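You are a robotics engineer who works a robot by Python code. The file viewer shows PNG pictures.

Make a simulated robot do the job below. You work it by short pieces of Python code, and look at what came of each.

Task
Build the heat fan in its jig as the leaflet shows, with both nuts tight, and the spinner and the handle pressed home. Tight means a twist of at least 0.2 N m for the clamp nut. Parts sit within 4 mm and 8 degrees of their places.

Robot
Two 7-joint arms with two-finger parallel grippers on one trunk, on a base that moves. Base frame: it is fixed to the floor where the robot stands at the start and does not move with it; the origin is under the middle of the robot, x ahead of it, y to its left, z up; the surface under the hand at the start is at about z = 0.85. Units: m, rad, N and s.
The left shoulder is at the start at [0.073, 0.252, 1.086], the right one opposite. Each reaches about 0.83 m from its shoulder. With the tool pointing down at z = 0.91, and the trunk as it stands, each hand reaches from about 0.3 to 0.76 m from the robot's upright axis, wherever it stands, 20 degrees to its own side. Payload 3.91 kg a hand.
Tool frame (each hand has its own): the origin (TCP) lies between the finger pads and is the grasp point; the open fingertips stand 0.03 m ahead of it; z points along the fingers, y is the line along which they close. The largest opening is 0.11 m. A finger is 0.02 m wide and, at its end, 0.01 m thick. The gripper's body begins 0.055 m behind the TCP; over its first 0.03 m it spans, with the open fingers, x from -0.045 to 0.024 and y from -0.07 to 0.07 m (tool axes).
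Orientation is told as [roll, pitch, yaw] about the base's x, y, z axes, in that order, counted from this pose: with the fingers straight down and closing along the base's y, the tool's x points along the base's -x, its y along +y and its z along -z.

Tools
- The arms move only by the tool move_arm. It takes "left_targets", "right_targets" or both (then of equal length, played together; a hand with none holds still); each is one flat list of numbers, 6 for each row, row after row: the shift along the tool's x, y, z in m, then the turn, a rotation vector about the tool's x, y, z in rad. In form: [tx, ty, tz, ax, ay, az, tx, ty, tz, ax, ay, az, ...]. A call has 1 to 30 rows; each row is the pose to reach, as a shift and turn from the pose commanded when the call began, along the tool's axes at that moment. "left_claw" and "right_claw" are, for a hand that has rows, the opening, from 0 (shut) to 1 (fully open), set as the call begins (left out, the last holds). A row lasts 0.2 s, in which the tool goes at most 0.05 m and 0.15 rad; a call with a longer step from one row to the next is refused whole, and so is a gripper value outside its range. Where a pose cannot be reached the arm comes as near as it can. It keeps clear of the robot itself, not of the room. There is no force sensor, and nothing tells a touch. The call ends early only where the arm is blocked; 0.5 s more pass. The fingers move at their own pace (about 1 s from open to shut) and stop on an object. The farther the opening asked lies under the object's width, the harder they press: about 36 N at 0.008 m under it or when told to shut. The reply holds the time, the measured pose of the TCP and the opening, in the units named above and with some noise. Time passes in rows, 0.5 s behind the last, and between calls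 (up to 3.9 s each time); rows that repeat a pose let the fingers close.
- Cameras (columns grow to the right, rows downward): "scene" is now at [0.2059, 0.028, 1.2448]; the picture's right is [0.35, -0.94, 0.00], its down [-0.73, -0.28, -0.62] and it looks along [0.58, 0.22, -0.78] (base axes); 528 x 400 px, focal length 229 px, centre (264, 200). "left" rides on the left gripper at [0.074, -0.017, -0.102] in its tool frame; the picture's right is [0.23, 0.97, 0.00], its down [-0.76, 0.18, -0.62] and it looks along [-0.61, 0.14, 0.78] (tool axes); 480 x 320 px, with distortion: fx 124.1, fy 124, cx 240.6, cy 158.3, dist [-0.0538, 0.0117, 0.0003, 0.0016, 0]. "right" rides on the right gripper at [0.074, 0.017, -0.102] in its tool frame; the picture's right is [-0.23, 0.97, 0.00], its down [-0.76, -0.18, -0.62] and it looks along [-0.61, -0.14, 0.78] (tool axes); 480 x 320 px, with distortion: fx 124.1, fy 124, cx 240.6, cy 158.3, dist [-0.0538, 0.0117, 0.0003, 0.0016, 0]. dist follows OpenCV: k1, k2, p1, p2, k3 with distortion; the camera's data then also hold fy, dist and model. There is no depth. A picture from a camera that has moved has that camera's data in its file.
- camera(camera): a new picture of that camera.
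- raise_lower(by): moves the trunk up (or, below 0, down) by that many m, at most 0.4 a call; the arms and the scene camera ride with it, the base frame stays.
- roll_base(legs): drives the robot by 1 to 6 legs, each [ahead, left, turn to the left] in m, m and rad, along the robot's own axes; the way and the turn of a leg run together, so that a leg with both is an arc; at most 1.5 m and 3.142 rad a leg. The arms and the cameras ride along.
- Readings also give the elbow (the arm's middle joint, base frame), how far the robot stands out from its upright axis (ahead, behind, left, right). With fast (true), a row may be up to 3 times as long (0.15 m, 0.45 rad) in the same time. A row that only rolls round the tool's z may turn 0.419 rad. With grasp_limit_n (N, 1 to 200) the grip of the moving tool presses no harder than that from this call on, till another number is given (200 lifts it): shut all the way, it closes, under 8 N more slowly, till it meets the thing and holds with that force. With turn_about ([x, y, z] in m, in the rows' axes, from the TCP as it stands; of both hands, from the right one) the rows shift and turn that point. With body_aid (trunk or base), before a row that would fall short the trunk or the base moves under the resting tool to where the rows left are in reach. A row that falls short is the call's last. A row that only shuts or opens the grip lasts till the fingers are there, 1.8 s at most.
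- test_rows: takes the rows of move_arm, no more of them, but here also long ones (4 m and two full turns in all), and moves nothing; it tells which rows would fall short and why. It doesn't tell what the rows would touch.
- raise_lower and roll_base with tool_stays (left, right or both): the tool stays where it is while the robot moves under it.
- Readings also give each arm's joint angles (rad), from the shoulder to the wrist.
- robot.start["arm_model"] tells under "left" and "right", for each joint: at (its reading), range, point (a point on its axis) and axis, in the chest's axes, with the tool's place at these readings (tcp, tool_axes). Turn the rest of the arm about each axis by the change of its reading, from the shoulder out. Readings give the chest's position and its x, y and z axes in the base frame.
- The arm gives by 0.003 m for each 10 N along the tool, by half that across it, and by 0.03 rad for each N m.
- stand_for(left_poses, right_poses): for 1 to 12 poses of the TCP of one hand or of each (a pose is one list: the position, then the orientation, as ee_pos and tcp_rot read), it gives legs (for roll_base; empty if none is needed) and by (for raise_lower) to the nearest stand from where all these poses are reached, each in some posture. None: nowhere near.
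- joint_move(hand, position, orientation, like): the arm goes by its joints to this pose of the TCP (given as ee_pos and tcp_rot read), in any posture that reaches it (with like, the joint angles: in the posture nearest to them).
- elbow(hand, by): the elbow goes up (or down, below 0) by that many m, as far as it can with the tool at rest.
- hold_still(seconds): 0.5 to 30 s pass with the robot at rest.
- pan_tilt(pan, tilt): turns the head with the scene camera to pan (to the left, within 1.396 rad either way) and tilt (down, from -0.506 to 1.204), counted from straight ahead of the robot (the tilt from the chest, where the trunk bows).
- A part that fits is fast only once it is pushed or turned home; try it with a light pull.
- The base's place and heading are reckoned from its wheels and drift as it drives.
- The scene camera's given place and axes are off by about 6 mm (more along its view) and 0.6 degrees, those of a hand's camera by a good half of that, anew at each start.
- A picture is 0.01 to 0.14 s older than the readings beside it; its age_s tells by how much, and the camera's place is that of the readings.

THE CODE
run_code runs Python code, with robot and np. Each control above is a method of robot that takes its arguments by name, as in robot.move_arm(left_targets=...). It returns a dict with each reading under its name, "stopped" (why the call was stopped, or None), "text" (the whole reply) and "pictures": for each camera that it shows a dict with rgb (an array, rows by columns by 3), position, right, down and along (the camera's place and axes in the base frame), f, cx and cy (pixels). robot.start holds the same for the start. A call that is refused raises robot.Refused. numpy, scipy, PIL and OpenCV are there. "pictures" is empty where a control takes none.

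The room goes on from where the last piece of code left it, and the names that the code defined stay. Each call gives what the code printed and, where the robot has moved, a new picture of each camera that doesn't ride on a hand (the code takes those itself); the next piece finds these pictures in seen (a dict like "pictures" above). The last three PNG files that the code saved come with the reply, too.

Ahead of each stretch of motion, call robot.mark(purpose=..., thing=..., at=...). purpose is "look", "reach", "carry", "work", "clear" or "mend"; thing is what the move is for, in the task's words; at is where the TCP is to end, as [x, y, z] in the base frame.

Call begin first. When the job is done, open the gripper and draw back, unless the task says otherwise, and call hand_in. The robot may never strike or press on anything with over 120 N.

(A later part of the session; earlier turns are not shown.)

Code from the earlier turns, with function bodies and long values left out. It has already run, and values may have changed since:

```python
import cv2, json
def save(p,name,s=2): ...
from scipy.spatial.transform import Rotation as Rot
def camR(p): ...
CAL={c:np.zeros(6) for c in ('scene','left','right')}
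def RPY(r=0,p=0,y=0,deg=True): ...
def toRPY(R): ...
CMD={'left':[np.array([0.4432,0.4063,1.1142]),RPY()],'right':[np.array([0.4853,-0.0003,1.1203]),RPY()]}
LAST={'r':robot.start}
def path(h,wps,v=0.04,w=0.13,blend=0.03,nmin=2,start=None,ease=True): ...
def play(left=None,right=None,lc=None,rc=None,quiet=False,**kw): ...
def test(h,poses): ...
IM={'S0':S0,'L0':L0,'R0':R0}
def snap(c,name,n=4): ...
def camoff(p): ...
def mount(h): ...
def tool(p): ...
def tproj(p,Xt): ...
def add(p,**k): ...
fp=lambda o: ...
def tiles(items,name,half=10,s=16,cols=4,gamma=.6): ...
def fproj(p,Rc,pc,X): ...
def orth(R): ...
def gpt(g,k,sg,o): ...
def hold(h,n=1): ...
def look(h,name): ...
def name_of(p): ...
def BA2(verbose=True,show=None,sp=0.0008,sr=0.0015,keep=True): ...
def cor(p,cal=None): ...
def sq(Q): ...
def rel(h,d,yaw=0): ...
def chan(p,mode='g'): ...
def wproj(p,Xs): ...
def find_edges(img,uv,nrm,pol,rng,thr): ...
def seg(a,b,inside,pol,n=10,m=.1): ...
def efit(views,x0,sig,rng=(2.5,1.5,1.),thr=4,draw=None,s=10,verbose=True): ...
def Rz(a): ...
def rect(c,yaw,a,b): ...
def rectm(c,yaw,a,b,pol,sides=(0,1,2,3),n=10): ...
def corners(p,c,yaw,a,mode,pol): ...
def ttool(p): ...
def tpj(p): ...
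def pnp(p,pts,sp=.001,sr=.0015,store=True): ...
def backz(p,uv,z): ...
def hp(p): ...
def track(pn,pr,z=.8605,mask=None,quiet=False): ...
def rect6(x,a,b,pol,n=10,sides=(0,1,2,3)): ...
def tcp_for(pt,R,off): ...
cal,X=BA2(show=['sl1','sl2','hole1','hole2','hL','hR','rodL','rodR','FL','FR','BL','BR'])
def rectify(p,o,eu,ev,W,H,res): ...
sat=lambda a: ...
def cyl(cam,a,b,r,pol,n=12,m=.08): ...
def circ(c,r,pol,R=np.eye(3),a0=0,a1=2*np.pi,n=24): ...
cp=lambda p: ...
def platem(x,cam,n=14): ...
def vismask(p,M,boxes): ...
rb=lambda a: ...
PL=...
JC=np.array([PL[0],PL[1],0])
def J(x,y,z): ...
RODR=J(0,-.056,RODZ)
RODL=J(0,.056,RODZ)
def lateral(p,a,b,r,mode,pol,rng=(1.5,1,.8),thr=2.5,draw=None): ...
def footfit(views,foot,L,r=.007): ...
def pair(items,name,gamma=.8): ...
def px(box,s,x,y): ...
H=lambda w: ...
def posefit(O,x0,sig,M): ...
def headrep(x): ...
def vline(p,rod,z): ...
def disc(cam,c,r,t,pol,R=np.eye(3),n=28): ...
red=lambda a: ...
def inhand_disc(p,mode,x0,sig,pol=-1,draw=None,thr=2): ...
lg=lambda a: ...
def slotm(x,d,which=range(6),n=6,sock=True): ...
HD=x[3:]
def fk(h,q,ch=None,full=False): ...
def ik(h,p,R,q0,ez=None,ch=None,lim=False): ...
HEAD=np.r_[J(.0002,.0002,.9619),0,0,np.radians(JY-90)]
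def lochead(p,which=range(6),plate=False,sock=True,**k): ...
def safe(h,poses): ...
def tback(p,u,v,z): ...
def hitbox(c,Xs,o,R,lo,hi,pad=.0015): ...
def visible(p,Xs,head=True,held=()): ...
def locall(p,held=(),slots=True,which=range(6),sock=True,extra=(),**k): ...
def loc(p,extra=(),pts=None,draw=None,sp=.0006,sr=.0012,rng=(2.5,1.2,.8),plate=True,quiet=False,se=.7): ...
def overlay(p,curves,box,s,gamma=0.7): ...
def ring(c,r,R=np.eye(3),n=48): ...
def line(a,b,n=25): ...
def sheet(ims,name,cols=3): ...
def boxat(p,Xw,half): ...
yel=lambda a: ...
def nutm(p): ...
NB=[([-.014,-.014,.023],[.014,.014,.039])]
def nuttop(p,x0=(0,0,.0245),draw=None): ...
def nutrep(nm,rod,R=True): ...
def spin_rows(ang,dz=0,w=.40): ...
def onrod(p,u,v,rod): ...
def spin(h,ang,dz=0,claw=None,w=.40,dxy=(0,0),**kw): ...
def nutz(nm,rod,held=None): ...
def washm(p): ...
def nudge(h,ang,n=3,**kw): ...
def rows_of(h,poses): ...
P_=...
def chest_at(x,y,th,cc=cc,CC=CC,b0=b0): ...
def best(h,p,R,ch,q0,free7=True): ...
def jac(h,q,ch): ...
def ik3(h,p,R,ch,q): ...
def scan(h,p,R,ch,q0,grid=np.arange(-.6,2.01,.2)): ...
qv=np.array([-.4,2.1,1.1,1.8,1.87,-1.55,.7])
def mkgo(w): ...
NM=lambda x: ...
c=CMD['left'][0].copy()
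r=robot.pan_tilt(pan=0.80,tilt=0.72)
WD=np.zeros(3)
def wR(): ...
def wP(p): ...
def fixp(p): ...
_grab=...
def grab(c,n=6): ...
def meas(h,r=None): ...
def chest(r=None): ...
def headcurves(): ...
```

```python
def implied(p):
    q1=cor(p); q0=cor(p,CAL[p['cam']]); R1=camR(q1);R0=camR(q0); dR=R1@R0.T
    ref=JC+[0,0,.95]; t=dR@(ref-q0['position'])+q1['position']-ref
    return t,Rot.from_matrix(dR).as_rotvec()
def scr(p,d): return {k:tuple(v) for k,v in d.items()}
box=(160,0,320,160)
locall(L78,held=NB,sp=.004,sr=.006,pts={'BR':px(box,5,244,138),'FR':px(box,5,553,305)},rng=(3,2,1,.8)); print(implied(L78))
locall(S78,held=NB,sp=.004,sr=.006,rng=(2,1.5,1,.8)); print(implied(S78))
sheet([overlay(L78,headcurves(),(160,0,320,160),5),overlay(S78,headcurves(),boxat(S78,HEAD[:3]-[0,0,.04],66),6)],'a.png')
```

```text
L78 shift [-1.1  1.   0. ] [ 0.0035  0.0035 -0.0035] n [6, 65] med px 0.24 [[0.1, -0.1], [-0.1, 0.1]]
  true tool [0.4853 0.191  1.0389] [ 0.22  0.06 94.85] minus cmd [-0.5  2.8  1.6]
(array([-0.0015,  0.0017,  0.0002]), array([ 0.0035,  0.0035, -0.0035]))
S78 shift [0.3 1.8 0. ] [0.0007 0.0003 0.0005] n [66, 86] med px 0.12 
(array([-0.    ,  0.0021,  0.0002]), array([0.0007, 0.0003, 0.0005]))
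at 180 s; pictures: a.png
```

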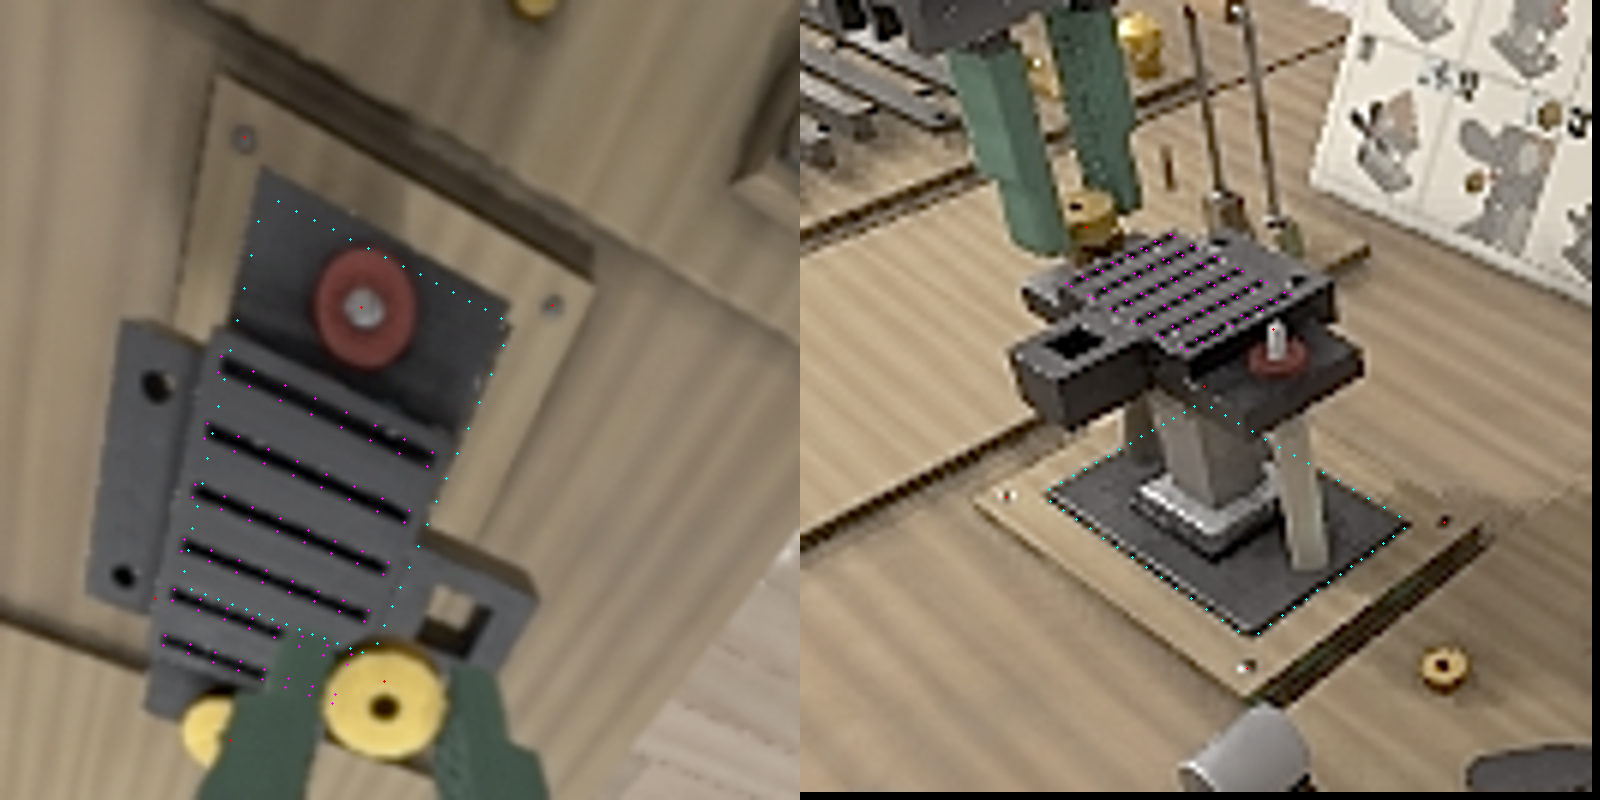

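```python
WD[:]=[-0.0002,0.002,0]
for p in (L78,S78,R78): fixp(p); p['e']=np.zeros(6)
locall(L78,held=NB); locall(S78,held=NB)
CMD['left']=[ttool(L78)[0]+[0,0,0.0005],RPY(0,0,95)]; CMD['right']=[(meas('right')[0]+tool(R78)[0])/2,RPY(0,0,24.85)]
q0=np.array(LAST['r']['left_joint angles'])
for ez in (1.11,1.16,1.22): print(ik('left',np.r_[RODR[:2],1.01],RPY(0,0,95),q0,ez=ez))
```

```text
L78 shift [-0.9 -0.4 -0.2] [0.0003 0.0006 0.0002] n [6, 66] med px 0.26 
  true tool [0.4853 0.1911 1.0383] [ 0.07  0.26 95.06] minus cmd [-0.5  2.9  1. ]
S78 shift [0.1 0.1 0.1] [ 0.0002 -0.0001 -0.    ] n [66, 86] med px 0.13 
(array([-0.7223,  1.7532,  1.5885,  1.9176,  1.7367, -1.8519,  2.3888]), np.float64(4.89287122680048e-06))
(array([ 0.0087,  1.8246,  0.7409,  1.9175,  1.8433, -1.6751,  2.3487]), np.float64(5.2887182875490525e-06))
(array([ 0.3109,  2.0058,  0.2937,  1.9174,  1.9833, -1.4666,  2.2745]), np.float64(8.883115416502947e-06))
at 180 s; pictures: none, as the robot has not moved
```

```python
NOZ=0.021
def nutrep(nm,rod):
    p=look('left','L'+nm); locall(p,held=NB); a,b=ttool(p); x=efit([(p,'g',NM,tpj(p))],[0,0,NOZ],[.002,.002,.0003],thr=3,verbose=False); o=np.array([x[0]+(x[2]-NOZ)*.58,x[1],NOZ])
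    print('nut in hand',np.round(o*1e3,1),'nut top',a+b@o,'off rod mm',np.round((a+b@o-rod)*1e3,1)); return p
NB=[([-.014,-.014,.019],[.014,.014,.036])]
hv=np.array([RODR[0]+.0002,RODR[1]+.0002,1.0195])
robot.mark(purpose='carry',thing='clamp nut',at=[float(RODR[0]),float(RODR[1]),1.005])
play(left=safe('left',path('left',[(hv+[-.002,.005,.014],RPY(0,0,116)),(hv,RPY(0,0,118))],v=.022,blend=.012)))
nutrep('79',RODR); snap('scene','S79'); locall(S79,held=NB); save(L79,'a.png',2); print(LAST['r']['text'].split('\n')[11])
```

```text
left pos [0.5123 0.1261 1.0189] err mm [ 0.7 -0.1 -0.6] rot err [-0.     0.001  0.005] open 0.025 q [-0.209, 1.794, 1.021, 1.901, 1.815, -1.759, 2.77]
t 181.7 stopped None chest [0.0707, -0.2487, 1.0926] base [0.0124, -0.238, -0.177]
L79 tool [0.5138 0.1266 1.0195] [  0.01   0.12 118.3 ] cmd-err mm [2.2 0.4 0. ] rot [-0.002  -0.0008  0.0052]
L79 shift [-2.4 -0.2 -0.6] [0.0002 0.0014 0.0007] n [38, 23] med px 0.23 
  true tool [0.5113 0.1264 1.0191] [  0.08   0.07 118.34] minus cmd [-0.4  0.2 -0.4]
nut in hand [-0.2 -0.4 21. ] nut top [0.5116 0.1267 0.9981] off rod mm [ 0.1  0.7 20.7]
S79 shift [0.1 0.1 0.1] [ 0.0002 -0.0001 -0.    ] n [66, 63] med px 0.10 
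left joints allow a turn about the tool's z of: [5.76, -0.175]
at 182 s; pictures: scene, a.png
```

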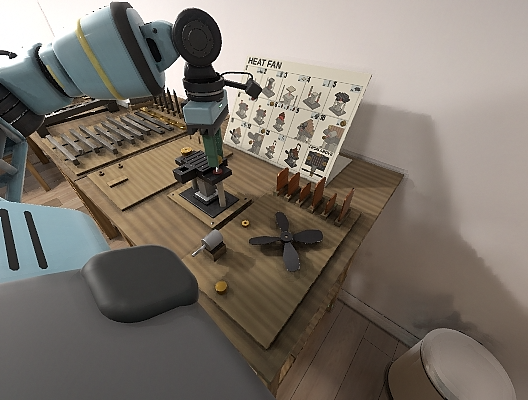

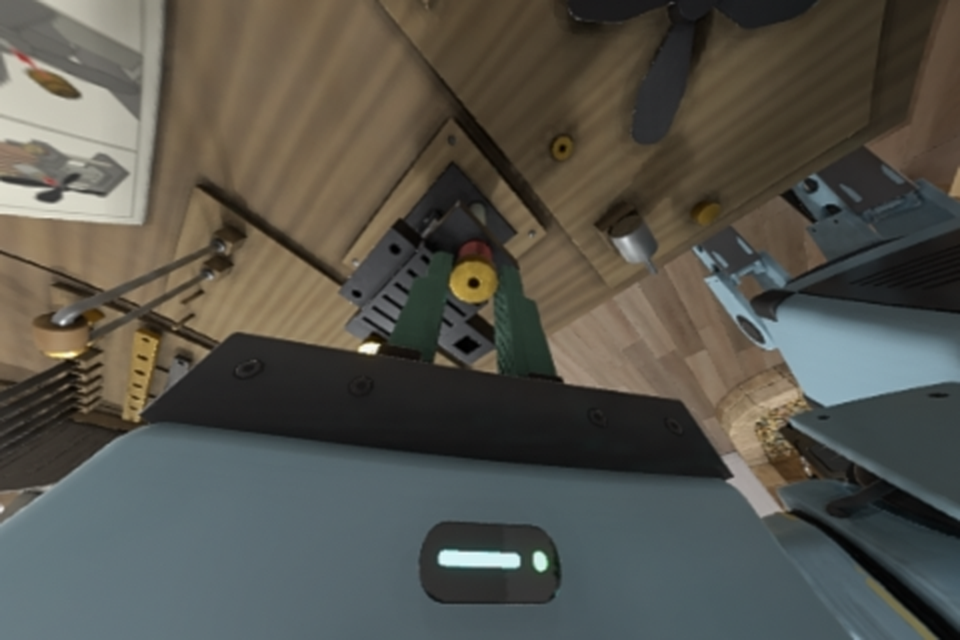

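```python
print(wproj(L79,np.array([X[k] for k in ('BR','FR','BL')])))
tiles([(L79,*wproj(L79,X[k])[0]) for k in ('BR','FR','BL')]+[(L79,*wproj(L79,RODR-[0,0,.012])[0])],'a.png',half=10,s=14)
play(left=path('left',[((0.5116,0.1258,1.0150),None),((0.5116,0.1258,1.0095),None)],v=.003))
nutrep('80',RODR)
```

```text
[[226.322   70.4587]
 [265.8859 116.5339]
 [177.7313 130.9485]]
left pos [0.5121 0.1256 1.0081] err mm [ 0.5 -0.2 -1.4] rot err [-0.     0.001  0.005] open 0.025 q [-0.222, 1.789, 1.009, 1.913, 1.801, -1.735, 2.772]
t 183.0 stopped None chest [0.0707, -0.2488, 1.0926] base [0.0124, -0.238, -0.177]
L80 tool [0.5137 0.1265 1.009 ] [  0.1   -0.02 118.21] cmd-err mm [ 2.1  0.7 -0.5] rot [-0.0005  0.0018  0.0037]
L80 shift [-2.1 -0.7 -0.4] [-0.0002  0.0011  0.0006] n [40, 20] med px 0.18 
  true tool [0.5114 0.1258 1.0086] [  0.17  -0.05 118.25] minus cmd [-0.2 -0.  -0.9]
nut in hand [-0.2 -0.4 21. ] nut top [0.5117 0.1261 0.9876] off rod mm [ 0.2  0.1 10.2]
at 183 s; pictures: scene, a.png
```

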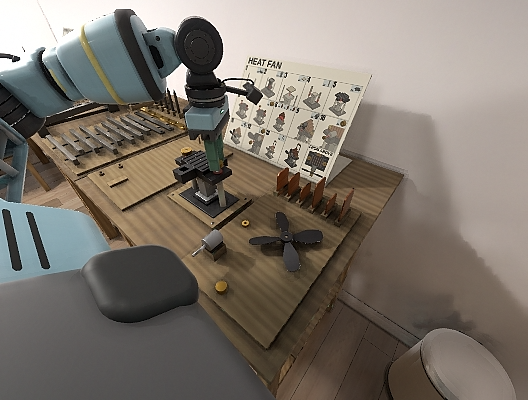

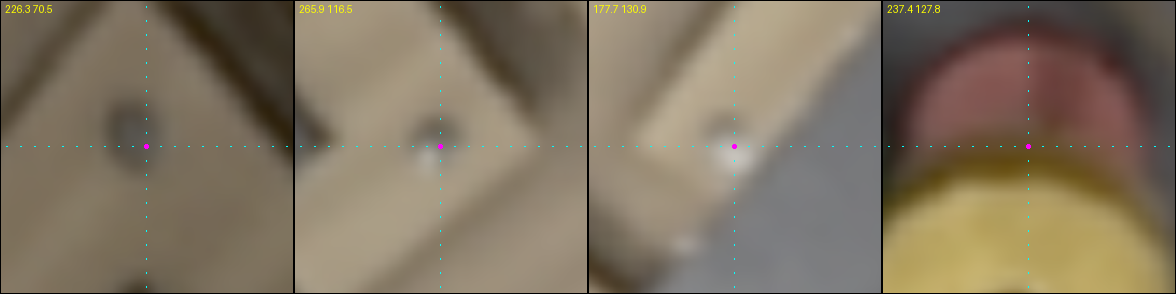

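```python
play(left=path('left',[((0.5116,0.1259,1.0040),None)],v=.003))
nutrep('81',RODR)
```

```text
left pos [0.5123 0.1266 1.004 ] err mm [0.7 0.7 0. ] rot err [-0.     0.001  0.005] open 0.025 q [-0.227, 1.785, 1.002, 1.916, 1.794, -1.724, 2.772]
t 183.9 stopped None chest [0.0705, -0.2486, 1.0926] base [0.0124, -0.238, -0.177]
L81 tool [0.5137 0.1268 1.004 ] [  0.     0.04 118.11] cmd-err mm [2.1 0.9 0. ] rot [-0.0007 -0.0003  0.002 ]
L81 shift [-2.2 -0.8 -0.2] [-0.0006  0.0013  0.0006] n [40, 16] med px 0.13 
  true tool [0.5113 0.1259 1.0039] [  0.09   0.04 118.15] minus cmd [-0.3  0.  -0.1]
nut in hand [-0.2 -0.4 21. ] nut top [0.5116 0.1263 0.9829] off rod mm [0.1 0.2 5.5]
at 184 s; pictures: scene
```

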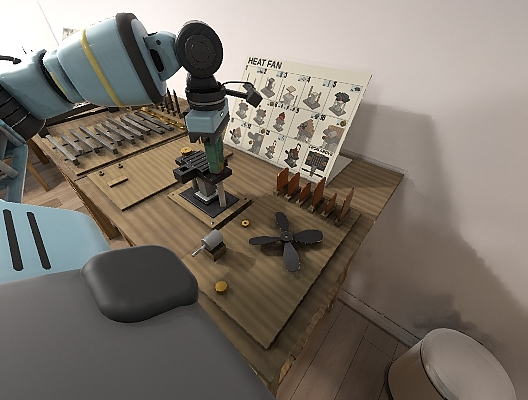

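```python
robot.mark(purpose='work',thing='clamp nut',at=[0.5116,0.1259,1.004])
def nutz(nm,rod):
    p=look('left','L'+nm); locall(p,held=NB); a,b=ttool(p)
    x=efit([(p,'g',NM,tpj(p))],b.T@(np.r_[rod[:2],.9815]-a),[.002,.002,.002],thr=3,verbose=False)
    uv=tpj(p)(0,x)[0]; print('in tool',np.round(x*1e3,1),'world',a+b@x,'on rod z %.4f miss %.1f'%onrod(p,*uv,rod),'yaw lag deg %.2f'%np.degrees(Rot.from_matrix(b@CMD['left'][1].T).as_rotvec()[2])); return p
RR=np.array([0.5115,0.1262,0.9774])
spin('left',5.5,0.0)
nutz('82',RR)
tiles([(p,*wproj(p,RR+[0,0,.005])[0]) for p in (L81,L82)],'a.png',half=18,s=16,cols=3)
```

```text
left pos [0.5126 0.1253 1.0029] err mm [ 1.  -0.6 -1.1] rot err [-0.001  0.003 -0.001] open 0.025 q [-0.262, 1.78, 1.059, 1.916, 1.794, -1.747, -2.728]
t 187.3 stopped None chest [0.0719, -0.2462, 1.0885] base [0.0125, -0.238, -0.177]
L82 tool [0.5131 0.1258 1.0028] [  0.1   -0.02 162.93] cmd-err mm [ 1.5 -0.1 -1.2] rot [-0.0015  0.0009  0.001 ]
L82 shift [-1.9 -0.2  0.3] [0.0002 0.0013 0.0008] n [35, 60] med px 0.24 
  true tool [0.511  0.1256 1.0032] [  0.11  -0.1  162.97] minus cmd [-0.6 -0.3 -0.8]
in tool [-0.8 -0.7 22.8] world [0.5104 0.1265 0.9803] on rod z 0.9822 miss 0.1 yaw lag deg 0.10
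at 187 s; pictures: scene, a.png
```

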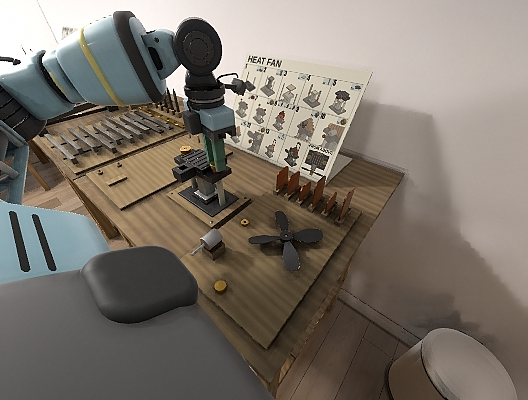

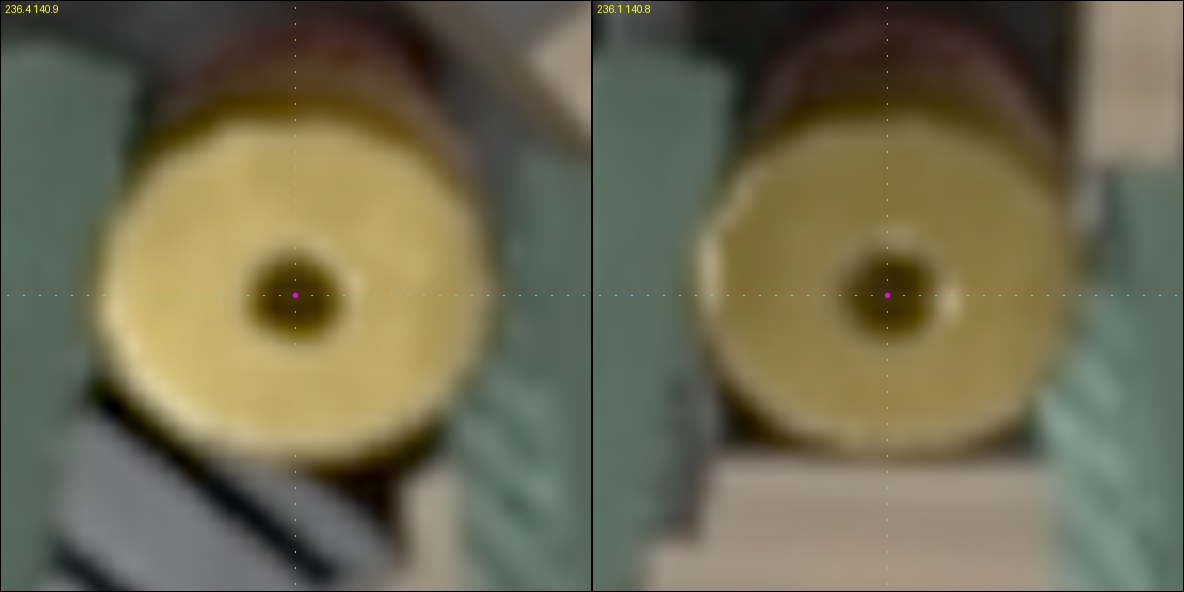

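```python
ps=[]
for k in range(3):
    spin('left',-5.5,-0.0008 if k==0 else 0,claw=0.036)
    spin('left',5.5,0.0,claw=0,grasp_limit_n=200)
    p=nutz('%d'%(83+k),RR); ps.append(p)
    if abs(Rot.from_matrix(ttool(p)[1]@CMD['left'][1].T).as_rotvec()[2])>0.011: break
tiles([(p,*wproj(p,RR+[0,0,.005])[0]) for p in [L82]+ps],'a.png',half=14,s=13,cols=4)
```

```text
left pos [0.5128 0.1259 1.0051] err mm [ 1.2 -0.   0.3] rot err [-0.005  0.002 -0.001] open 0.036 q [-0.113, 1.801, 0.88, 1.915, 1.819, -1.702, 2.758]
t 191.2 stopped None chest [0.0702, -0.2472, 1.0892] base [0.0124, -0.238, -0.177]
left pos [0.5124 0.1258 1.0035] err mm [ 0.8 -0.1 -1.3] rot err [0.001 0.002 0.003] open 0.0246 q [-0.278, 1.778, 1.072, 1.916, 1.789, -1.747, -2.724]
t 195.5 stopped None chest [0.0704, -0.2471, 1.0891] base [0.0124, -0.238, -0.177]
L83 tool [0.5123 0.1257 1.0046] [ -0.01  -0.01 163.05] cmd-err mm [ 0.7 -0.2 -0.2] rot [0.0002 0.0002 0.0031]
L83 shift [-1.2 -0.2 -0.6] [-0.0001  0.001   0.0005] n [34, 61] med px 0.24 
  true tool [0.511  0.1255 1.0041] [  0.01  -0.07 163.08] minus cmd [-0.6 -0.4 -0.7]
in tool [-0.8 -0.7 24.6] world [0.5104 0.1264 0.9795] on rod z 0.9814 miss 0.1 yaw lag deg 0.21
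left pos [0.5117 0.1255 1.0049] err mm [ 0.1 -0.4  0.1] rot err [-0.002 -0.002  0.003] open 0.0355 q [-0.14, 1.796, 0.909, 1.918, 1.812, -1.707, 2.766]
t 200.2 stopped None chest [0.0708, -0.248, 1.091] base [0.0125, -0.238, -0.177]
left pos [0.5127 0.1254 1.0027] err mm [ 1.1 -0.5 -2.1] rot err [-0.004  0.001  0.001] open 0.0244 q [-0.279, 1.777, 1.07, 1.918, 1.787, -1.742, -2.726]
t 204.6 stopped None chest [0.071, -0.2478, 1.0908] base [0.0124, -0.238, -0.177]
L84 tool [0.5127 0.1258 1.0041] [  0.08   0.09 163.01] cmd-err mm [ 1.1 -0.1 -0.7] rot [-0.0018 -0.0012  0.0024]
L84 shift [-1.2 -0.3 -0.6] [0.0001 0.0009 0.0004] n [34, 61] med px 0.26 
  true tool [0.5114 0.1255 1.0036] [  0.09   0.04 163.03] minus cmd [-0.2 -0.4 -1.2]
in tool [-0.8 -0.8 24.4] world [0.5108 0.1264 0.9792] on rod z 0.9803 miss 0.1 yaw lag deg 0.16
left pos [0.5127 0.1265 1.0041] err mm [ 1.1  0.6 -0.7] rot err [-0.005 -0.001  0.003] open 0.0358 q [-0.087, 1.805, 0.85, 1.913, 1.824, -1.693, 2.758]
t 209.2 stopped None chest [0.0698, -0.2475, 1.0887] base [0.0124, -0.238, -0.177]
left pos [0.5122 0.1254 1.0046] err mm [ 0.6 -0.5 -0.2] rot err [-0.002  0.001 -0.002] open 0.0246 q [-0.195, 1.787, 0.988, 1.913, 1.805, -1.731, -2.735]
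t 213.1 stopped None chest [0.0699, -0.2468, 1.0875] base [0.0125, -0.238, -0.177]
L85 tool [0.5125 0.1258 1.0043] [  0.16   0.08 162.82] cmd-err mm [ 0.9 -0.1 -0.5] rot [-0.0031 -0.0005 -0.001 ]
L85 shift [-1.3 -0.3 -0.3] [0.     0.0008 0.0005] n [34, 60] med px 0.22 
  true tool [0.5111 0.1255 1.0041] [  0.17   0.03 162.85] minus cmd [-0.5 -0.4 -0.7]
in tool [ 0.1 -0.8 24.3] world [0.5114 0.1261 0.9798] on rod z 0.9799 miss 0.1 yaw lag deg -0.03
at 213 s; pictures: scene, a.png
```

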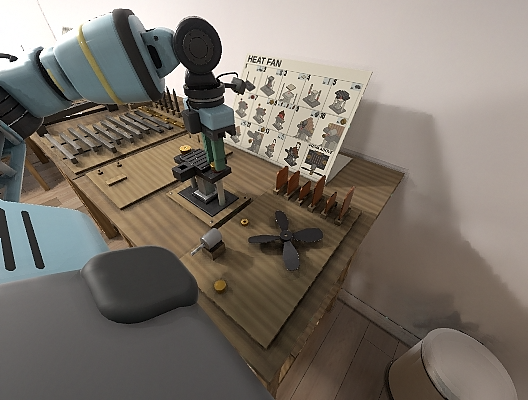

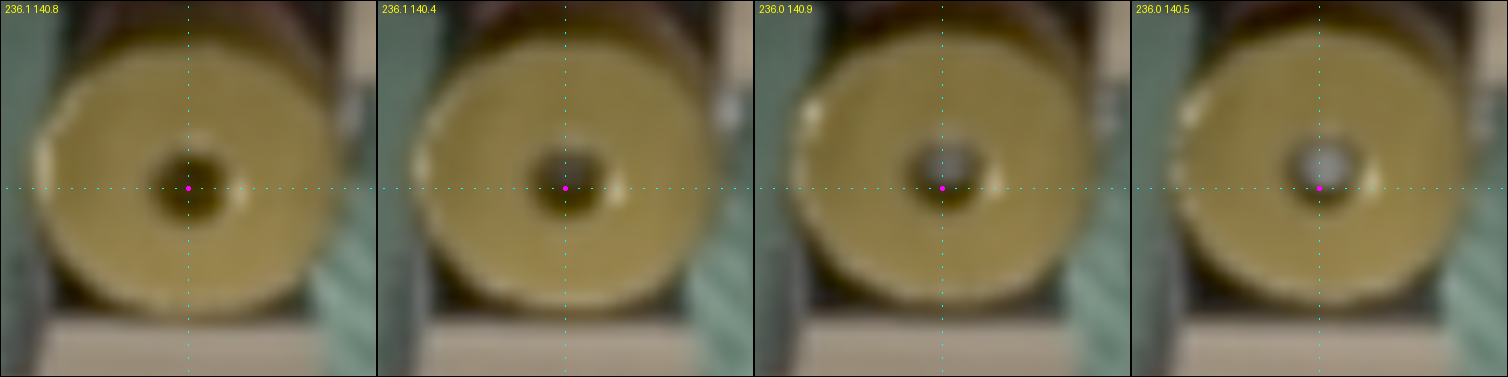

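```python
spin('left',-5.5,0,claw=0.036)
spin('left',5.3,0.0002,claw=0)
nutz('86',RR)
tiles([(p,*wproj(p,RR+[0,0,.005])[0]) for p in [L84,L85,L86]],'a.png',half=14,s=13,cols=4)
```

```text
left pos [0.5135 0.1259 1.0041] err mm [ 1.9 -0.  -0.7] rot err [-0.007 -0.002 -0.   ] open 0.0367 q [-0.084, 1.803, 0.862, 1.916, 1.824, -1.702, 2.759]
t 217.1 stopped None chest [0.07, -0.2468, 1.087] base [0.0125, -0.238, -0.177]
left pos [0.514  0.1255 1.0033] err mm [ 2.4 -0.4 -1.3] rot err [0.    0.001 0.01 ] open 0.023 q [-0.215, 1.789, 1.005, 1.915, 1.801, -1.737, -2.52]
t 220.9 stopped None chest [0.071, -0.2479, 1.09] base [0.0124, -0.238, -0.177]
L86 tool [0.5145 0.1253 1.004 ] [ -0.06   0.05 174.83] cmd-err mm [ 2.9 -0.6 -0.6] rot [ 0.0009 -0.0009  0.0087]
L86 shift [-0.2  0.1 -0.3] [0. 0. 0.] n [10, 57] med px 0.25 
  true tool [0.5142 0.1255 1.0037] [ -0.06   0.05 174.83] minus cmd [ 2.6 -0.4 -0.9]
in tool [-5.9  0.  33.4] world [0.5084 0.126  0.9703] on rod z 0.9756 miss 0.0 yaw lag deg 0.50
at 221 s; pictures: scene, a.png
```

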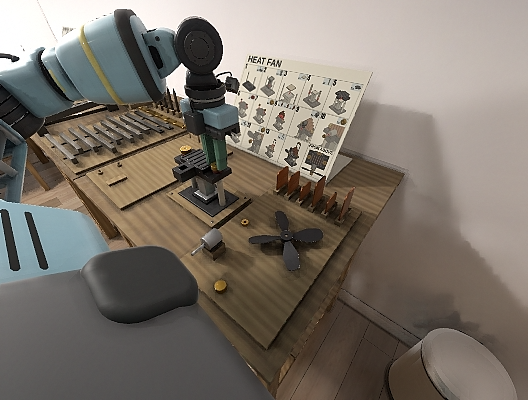

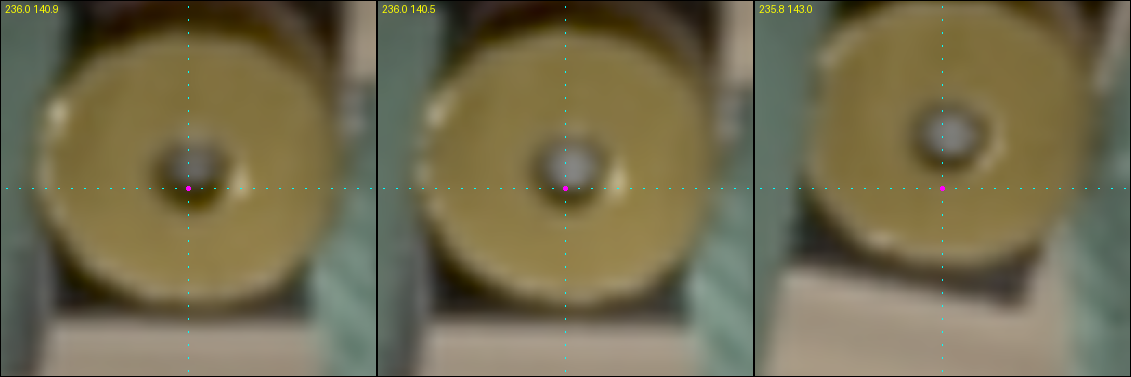

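```python
nudge('left',0.12,n=2); look('left','L87')
nudge('left',0.10,n=2); look('left','L88')
locall(L88,held=NB,sp=.0015,rng=(3,2,1,.8))
tiles([(p,*wproj(p,RR+[0,0,.003])[0]) for p in [L85,L88]],'a.png',half=16,s=13,cols=4)
```

```text
left pos [0.514  0.1255 1.0033] err mm [ 2.4 -0.4 -1.3] rot err [0.003 0.001 0.012] open 0.0232 q [-0.213, 1.789, 1.004, 1.915, 1.801, -1.737, -2.637]
t 221.7 stopped None chest [0.071, -0.2477, 1.09] base [0.0125, -0.2379, -0.177]
L87 tool [0.5143 0.1262 1.0045] [ -0.13   0.02 168.16] cmd-err mm [ 2.7  0.3 -0.1] rot [ 0.0021 -0.0009  0.0122]
left pos [0.5138 0.1256 1.0033] err mm [ 2.2 -0.3 -1.3] rot err [-0.002 -0.003  0.015] open 0.0232 q [-0.211, 1.785, 1.004, 1.918, 1.799, -1.733, -2.735]
t 222.3 stopped None chest [0.0709, -0.2479, 1.0901] base [0.0124, -0.2379, -0.177]
L88 tool [0.5143 0.1276 1.0055] [ -0.02   0.26 162.68] cmd-err mm [2.7 1.7 0.9] rot [-0.0011 -0.0045  0.0166]
L88 shift [-4.2 -1.5 -1.9] [0.     0.0004 0.0007] n [33, 58] med px 0.26 
  true tool [0.51   0.126  1.0036] [ -0.02   0.24 162.72] minus cmd [-1.6  0.1 -1. ]
at 222 s; pictures: scene, a.png
```

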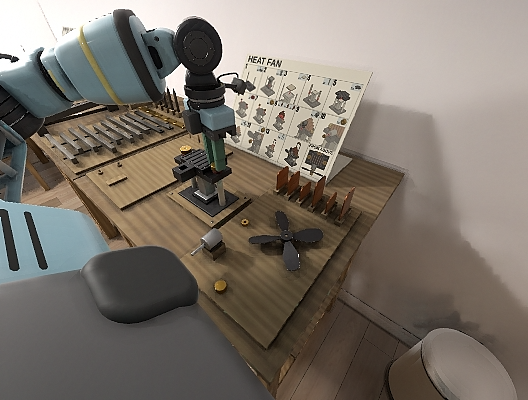

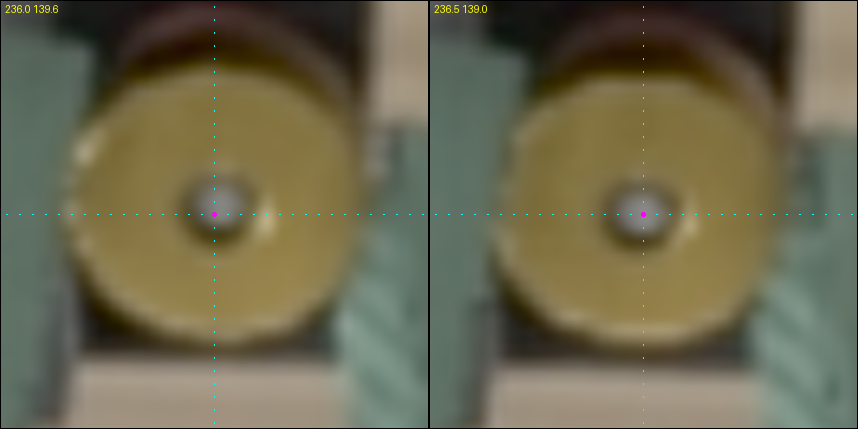

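```python
snap('scene','S88'); locall(S88,held=NB,sp=.003,sr=.002); print(implied(S88))
ims=[]
for p in (S78,S88):
    ims.append(overlay(p,headcurves()+[np.array([X['collar'],X['hub'],X['tipshaft']])],boxat(p,HEAD[:3]-[0,0.03,.06],56),7))
sheet(ims,'a.png')
ims=[overlay(p,headcurves()+[np.array([X['collar'],X['hub'],X['tipshaft']])],(130,40,330,170),5) for p in (L85,L88)]
sheet(ims,'b.png',1)
```

```text
S88 shift [-0.3  0.2  0.4] [-0.     -0.0001 -0.    ] n [66, 70] med px 0.15 
(array([-0.0003,  0.0002,  0.0004]), array([-0.    , -0.0001, -0.    ]))
at 222 s; pictures: a.png, b.png
```

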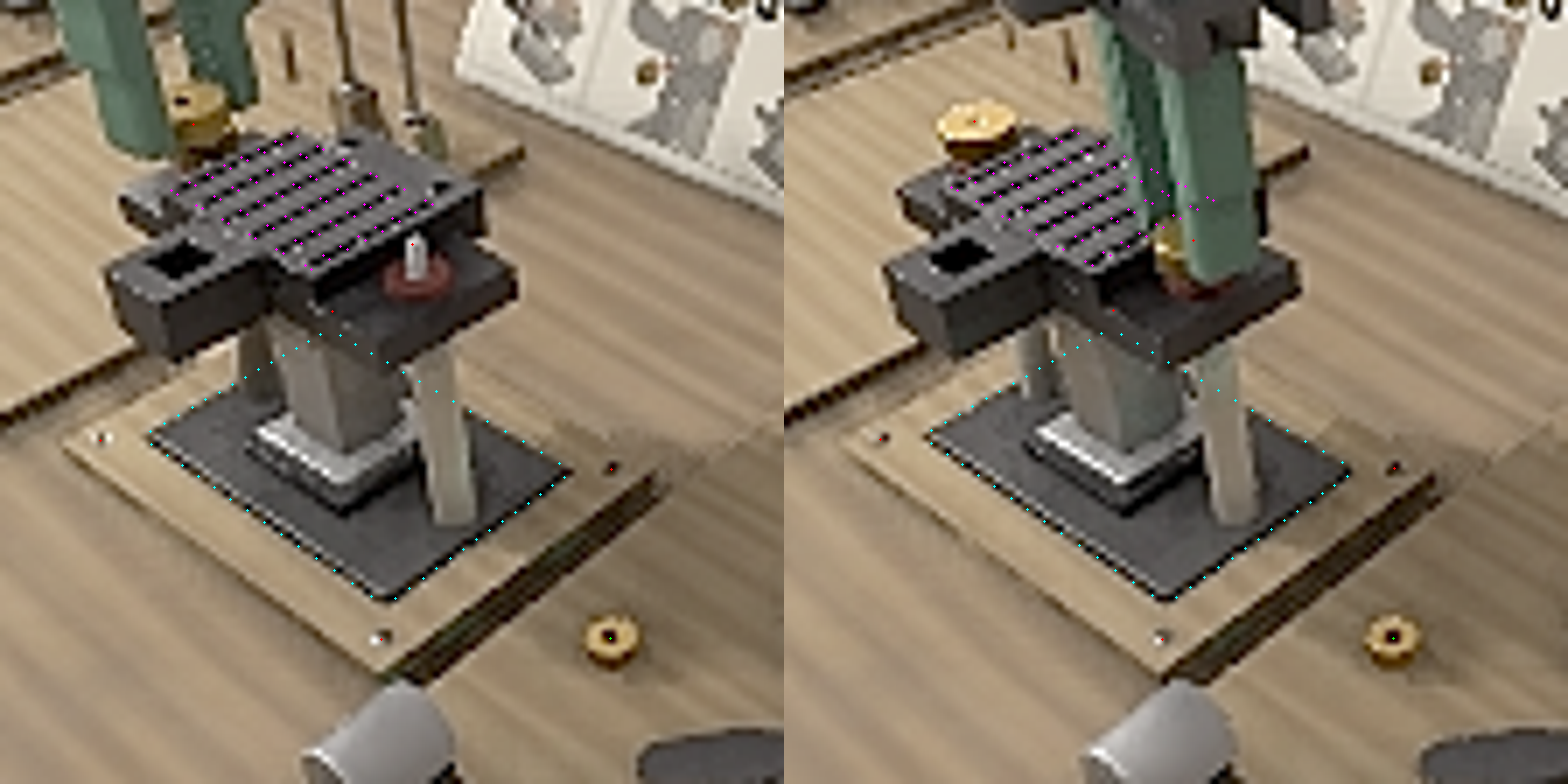

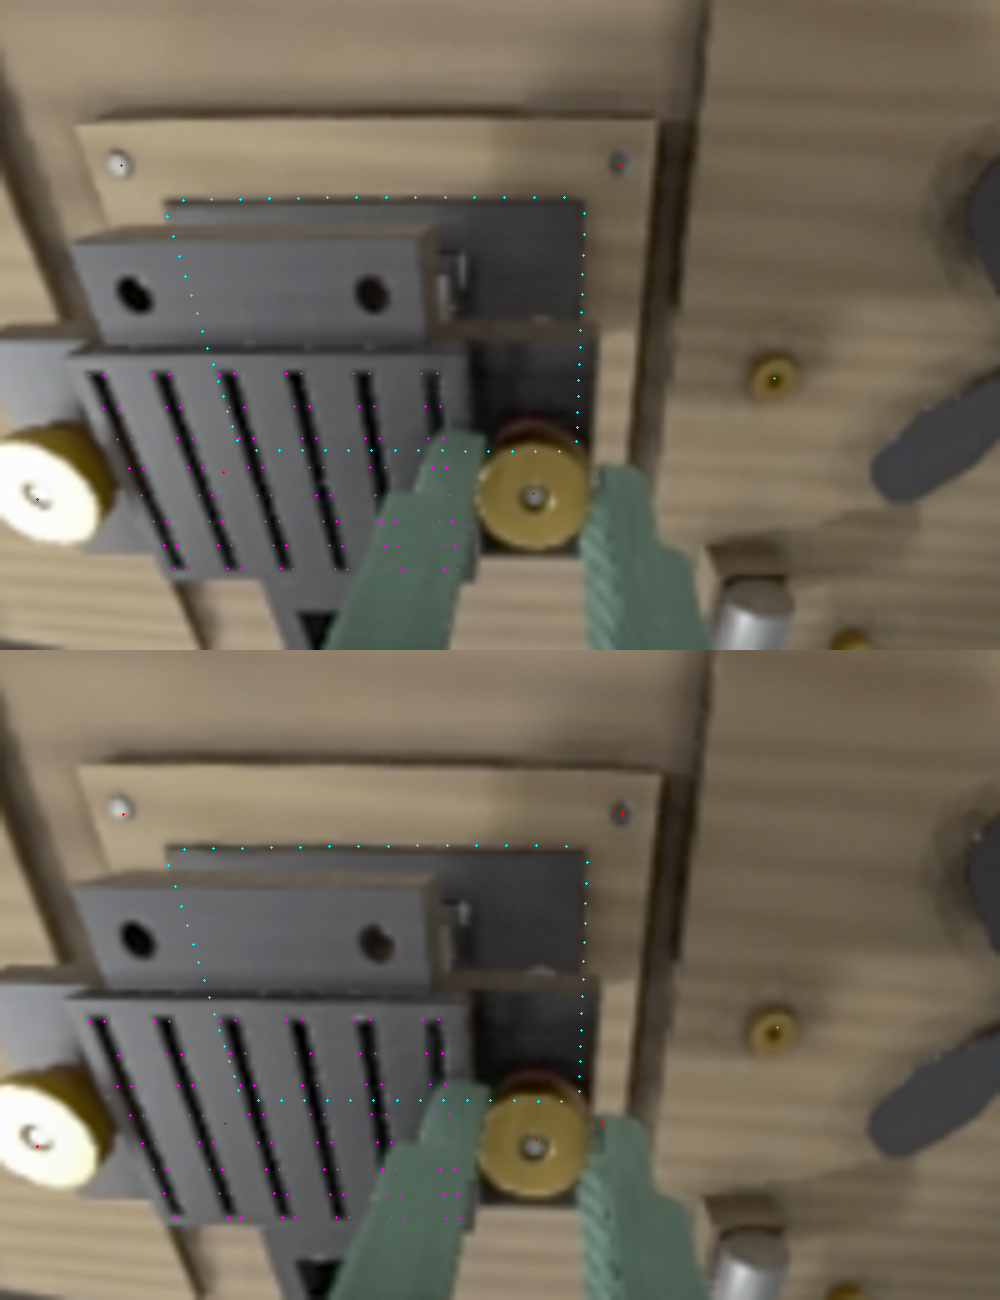

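```python
def finpts(c,yaw,h,L=.048,rc=.007,z0=.872,n=6):
    """outline rows (mid-plane) of an upright fin; c: bottom centre"""
    R=Rz(yaw); top=c[2]+h; out=[]
    P=lambda s,z:np.r_[c[:2],0]+R@[s,0,0]+[0,0,z]
    ins=P(0,(z0+top)/2)
    out+=[seg(P(-L/2,z0),P(-L/2,top-rc),ins,-1,n),seg(P(L/2,z0),P(L/2,top-rc),ins,-1,n),seg(P(-L/2+rc,top),P(L/2-rc,top),ins,-1,n)]
    return np.vstack(out)
FY=np.radians(-3.0); FH=[.063,.063,.046,.080,.046,.080]
def fincs(x): return [np.array([x[0],x[1],.86])+Rz(x[2])@[0,-x[3]*i,0] for i in range(6)]
xf=[0.6525,0.0385,FY,0.035]
def fincurves(x): return [finpts(c,x[2],h,n=12)[:,:3] for c,h in zip(fincs(x),FH)]
sheet([overlay(S88,fincurves(xf),(268,160,368,235),8),overlay(S70,fincurves(xf),(305,140,430,220),6),overlay(R70,fincurves(xf),(215,110,310,180),8),overlay(IM['L18'],fincurves(xf),(130,120,230,185),8)],'a.png',2)
ch_=chest()
for k in ('F6','F6up','F5','F1','slotL','slotHi','motor','sock'):
    p,R=P_[k]; m,j,q,el=scan('left',p,R,ch_,qv); print(k,'%.2f'%m,j,np.round(q,2),np.round(el,2))
```

```text
F6 -0.00 2 [-0.92  2.57  1.6   1.37  1.64 -1.67  0.93] [0.45 0.1  1.11]
F6up -0.05 2 [-0.75  2.62  1.6   1.26  1.75 -1.8   0.88] [0.44 0.09 1.16]
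F5 0.09 2 [-0.99  2.47  1.6   1.43  1.59 -1.63  0.89] [0.44 0.13 1.09]
F1 0.34 1 [-0.82  2.22  1.4   1.42  1.69 -1.59  0.61] [0.39 0.2  1.12]
slotL 0.53 2 [ 0.51  2.03  0.    1.72  2.02 -1.47  0.24] [0.22 0.29 1.23]
slotHi 0.33 6 [ 0.49  2.2   0.2   1.56  2.2  -1.68  0.21] [0.22 0.25 1.28]
motor 0.09 4 [ 0.3   2.28  0.    2.42  1.88 -0.89  0.96] [0.26 0.23 1.28]
sock 0.16 6 [ 1.08  1.64 -0.2   1.98  1.76 -1.85  0.51] [0.21 0.32 1.11]
at 222 s; pictures: a.png
```

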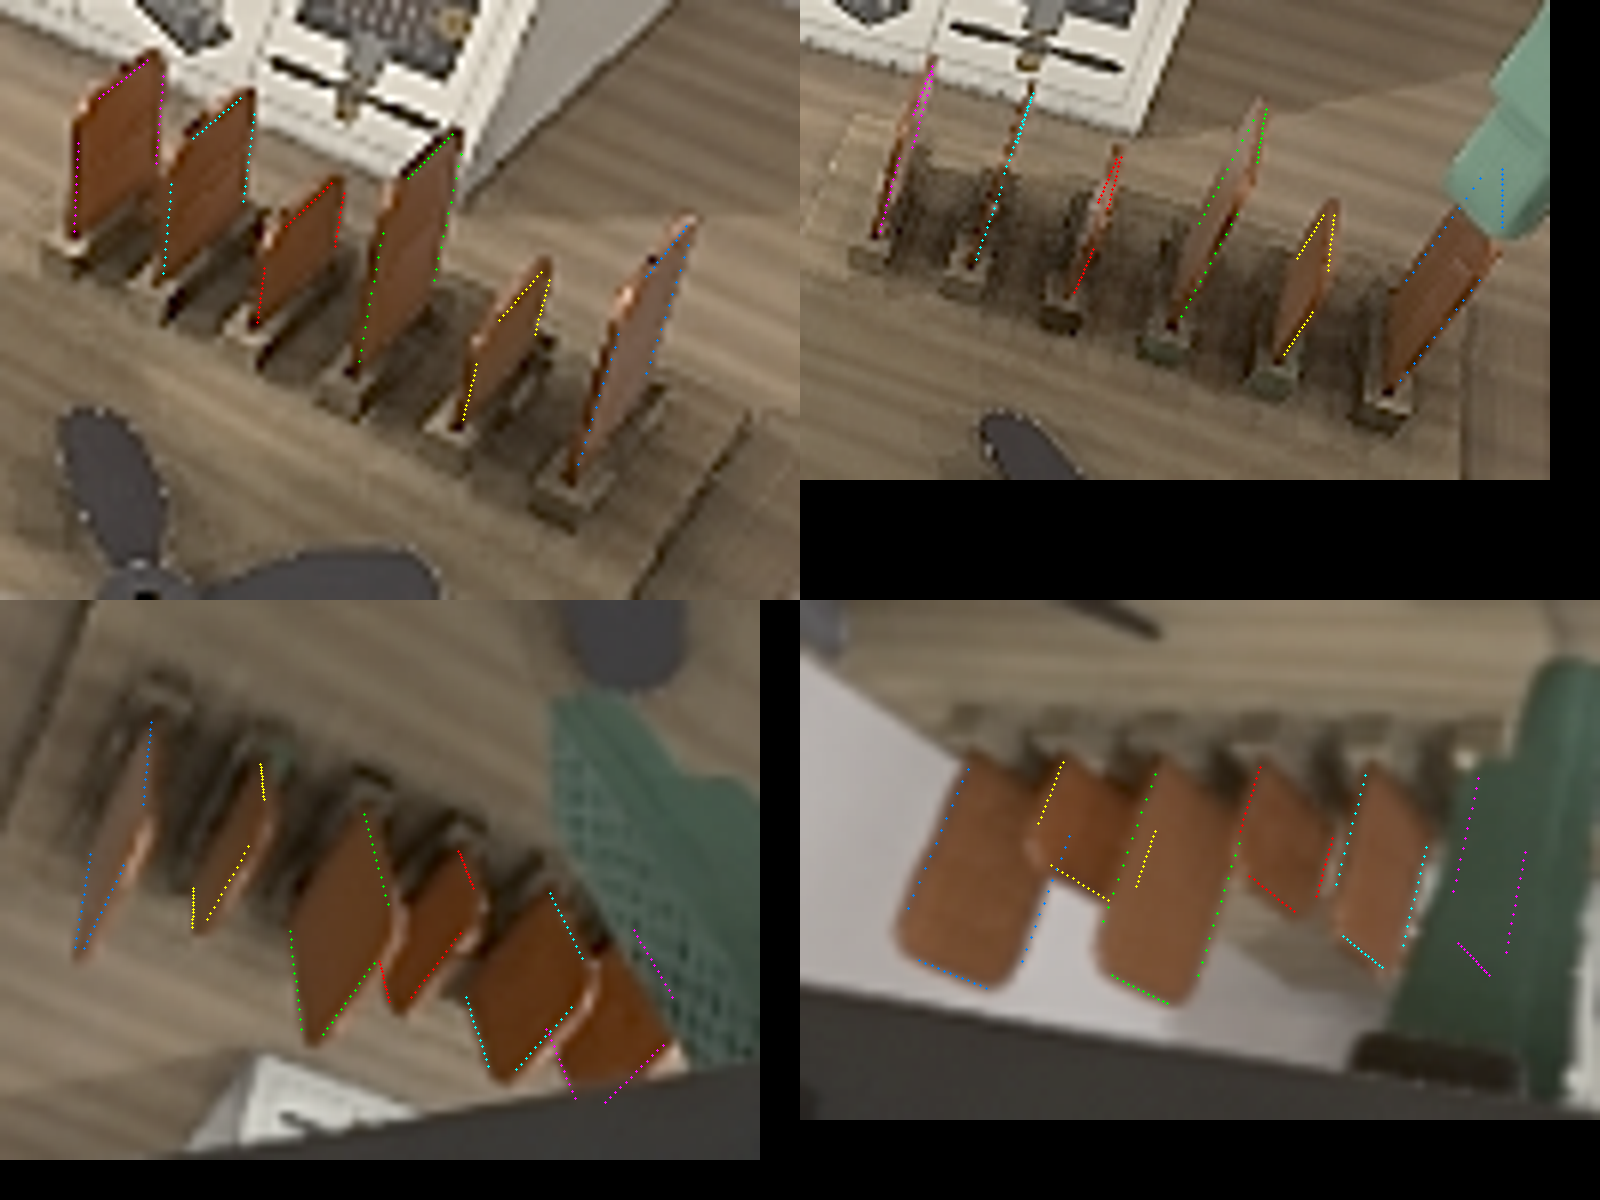

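```python
def finsil(cam,o,R,L,h,t,z0,rc=.008,n=6,pol=-1,bottom=False):
    """silhouette rows of a fin: o bottom centre, R columns (length, thickness, up)"""
    c=R.T@(cam-o); out=[]; sy=np.sign(c[1]) if abs(c[1])>1e-9 else 1
    E=[((-L/2,z0),(-L/2,h-rc),(-1,0)),((L/2,z0),(L/2,h-rc),(1,0)),((-L/2+rc,h),(L/2-rc,h),(0,1))]+([((-L/2+.002,0),(L/2-.002,0),(0,-1))] if bottom else [])
    for (s0,z0_),(s1,z1_),nr in E:
        facing=(c[0]-s0)*nr[0]+(c[2]-z0_)*nr[1]>0
        y=(-sy if facing else sy)*t/2
        A=o+R@[s0,y,z0_];B=o+R@[s1,y,z1_]; M=seg(A,B,A,pol,n,.05)
        inn=R@np.array([-nr[0],0,-nr[1]])*.004
        if facing: inn=inn*0+R@[0,sy,0]*.002+inn*.3
        M[:,6:9]=M[:,:3]+inn; out.append(M)
    return np.vstack(out)
SZ=[1,1,0,2,0,2]
def allfins(p,x,mask=None):
    cam=cp(p); return np.vstack([finsil(cam,c,Rz(x[2]),x[4],x[5+k],.0025,.014) for c,k in zip(fincs(x),SZ)])
def finmask(p,x):
    cam=cp(p); M=allfins(p,x); ok=visible(p,M[:,:3],held=()) if 'cmd' in p and p['cam']!='left' else np.ones(len(M),bool); per=len(M)//6
    for i,(c,k) in enumerate(zip(fincs(x),SZ)):
        far=cam+(M[:,:3]-cam)*1.6; hit=hitbox(cam,far,c,Rz(x[2]),[-.025,-.002,0],[.025,.002,x[5+k]],pad=.003); hit[i*per:(i+1)*per]=False; ok&=~hit
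    return ok
xf=np.array([0.651,0.0385,FY,0.035,.049,.047,.064,.081])
views=[]
for p in (S88,S78,S70,R70,IM['L18'],IM['L16'],IM['R1']):
    m=finmask(p,xf)
    if p['cam']!='scene':
        uv=wproj(p,allfins(p,xf)[:,:3]); g=cv2.dilate(((p['rgb'][...,1].astype(int)-p['rgb'][...,0])>4).astype(np.uint8),np.ones((7,7))); m&=g[uv[:,1].round().astype(int).clip(0,319),uv[:,0].round().astype(int).clip(0,479)]==0; m&=uv[:,1]<168
    views.append((p,lambda a:2*(a[...,0]-a[...,1]),(lambda p,m:lambda x:allfins(p,x)[m])(p,m)))
xf=efit(views,xf,[.003,.003,.02,.001,.002,.003,.003,.003],rng=(2,1.5,1),thr=4,draw='a.png')
```

```text
fit [ 0.6518  0.039  -0.0642  0.0348  0.0478  0.0519  0.0662  0.082 ] sd [0.0002 0.0001 0.0013 0.     0.0002 0.0002 0.0002 0.0002] n [97, 95, 89, 64, 32, 78, 47] rms px 0.39
at 222 s; pictures: a.png
```

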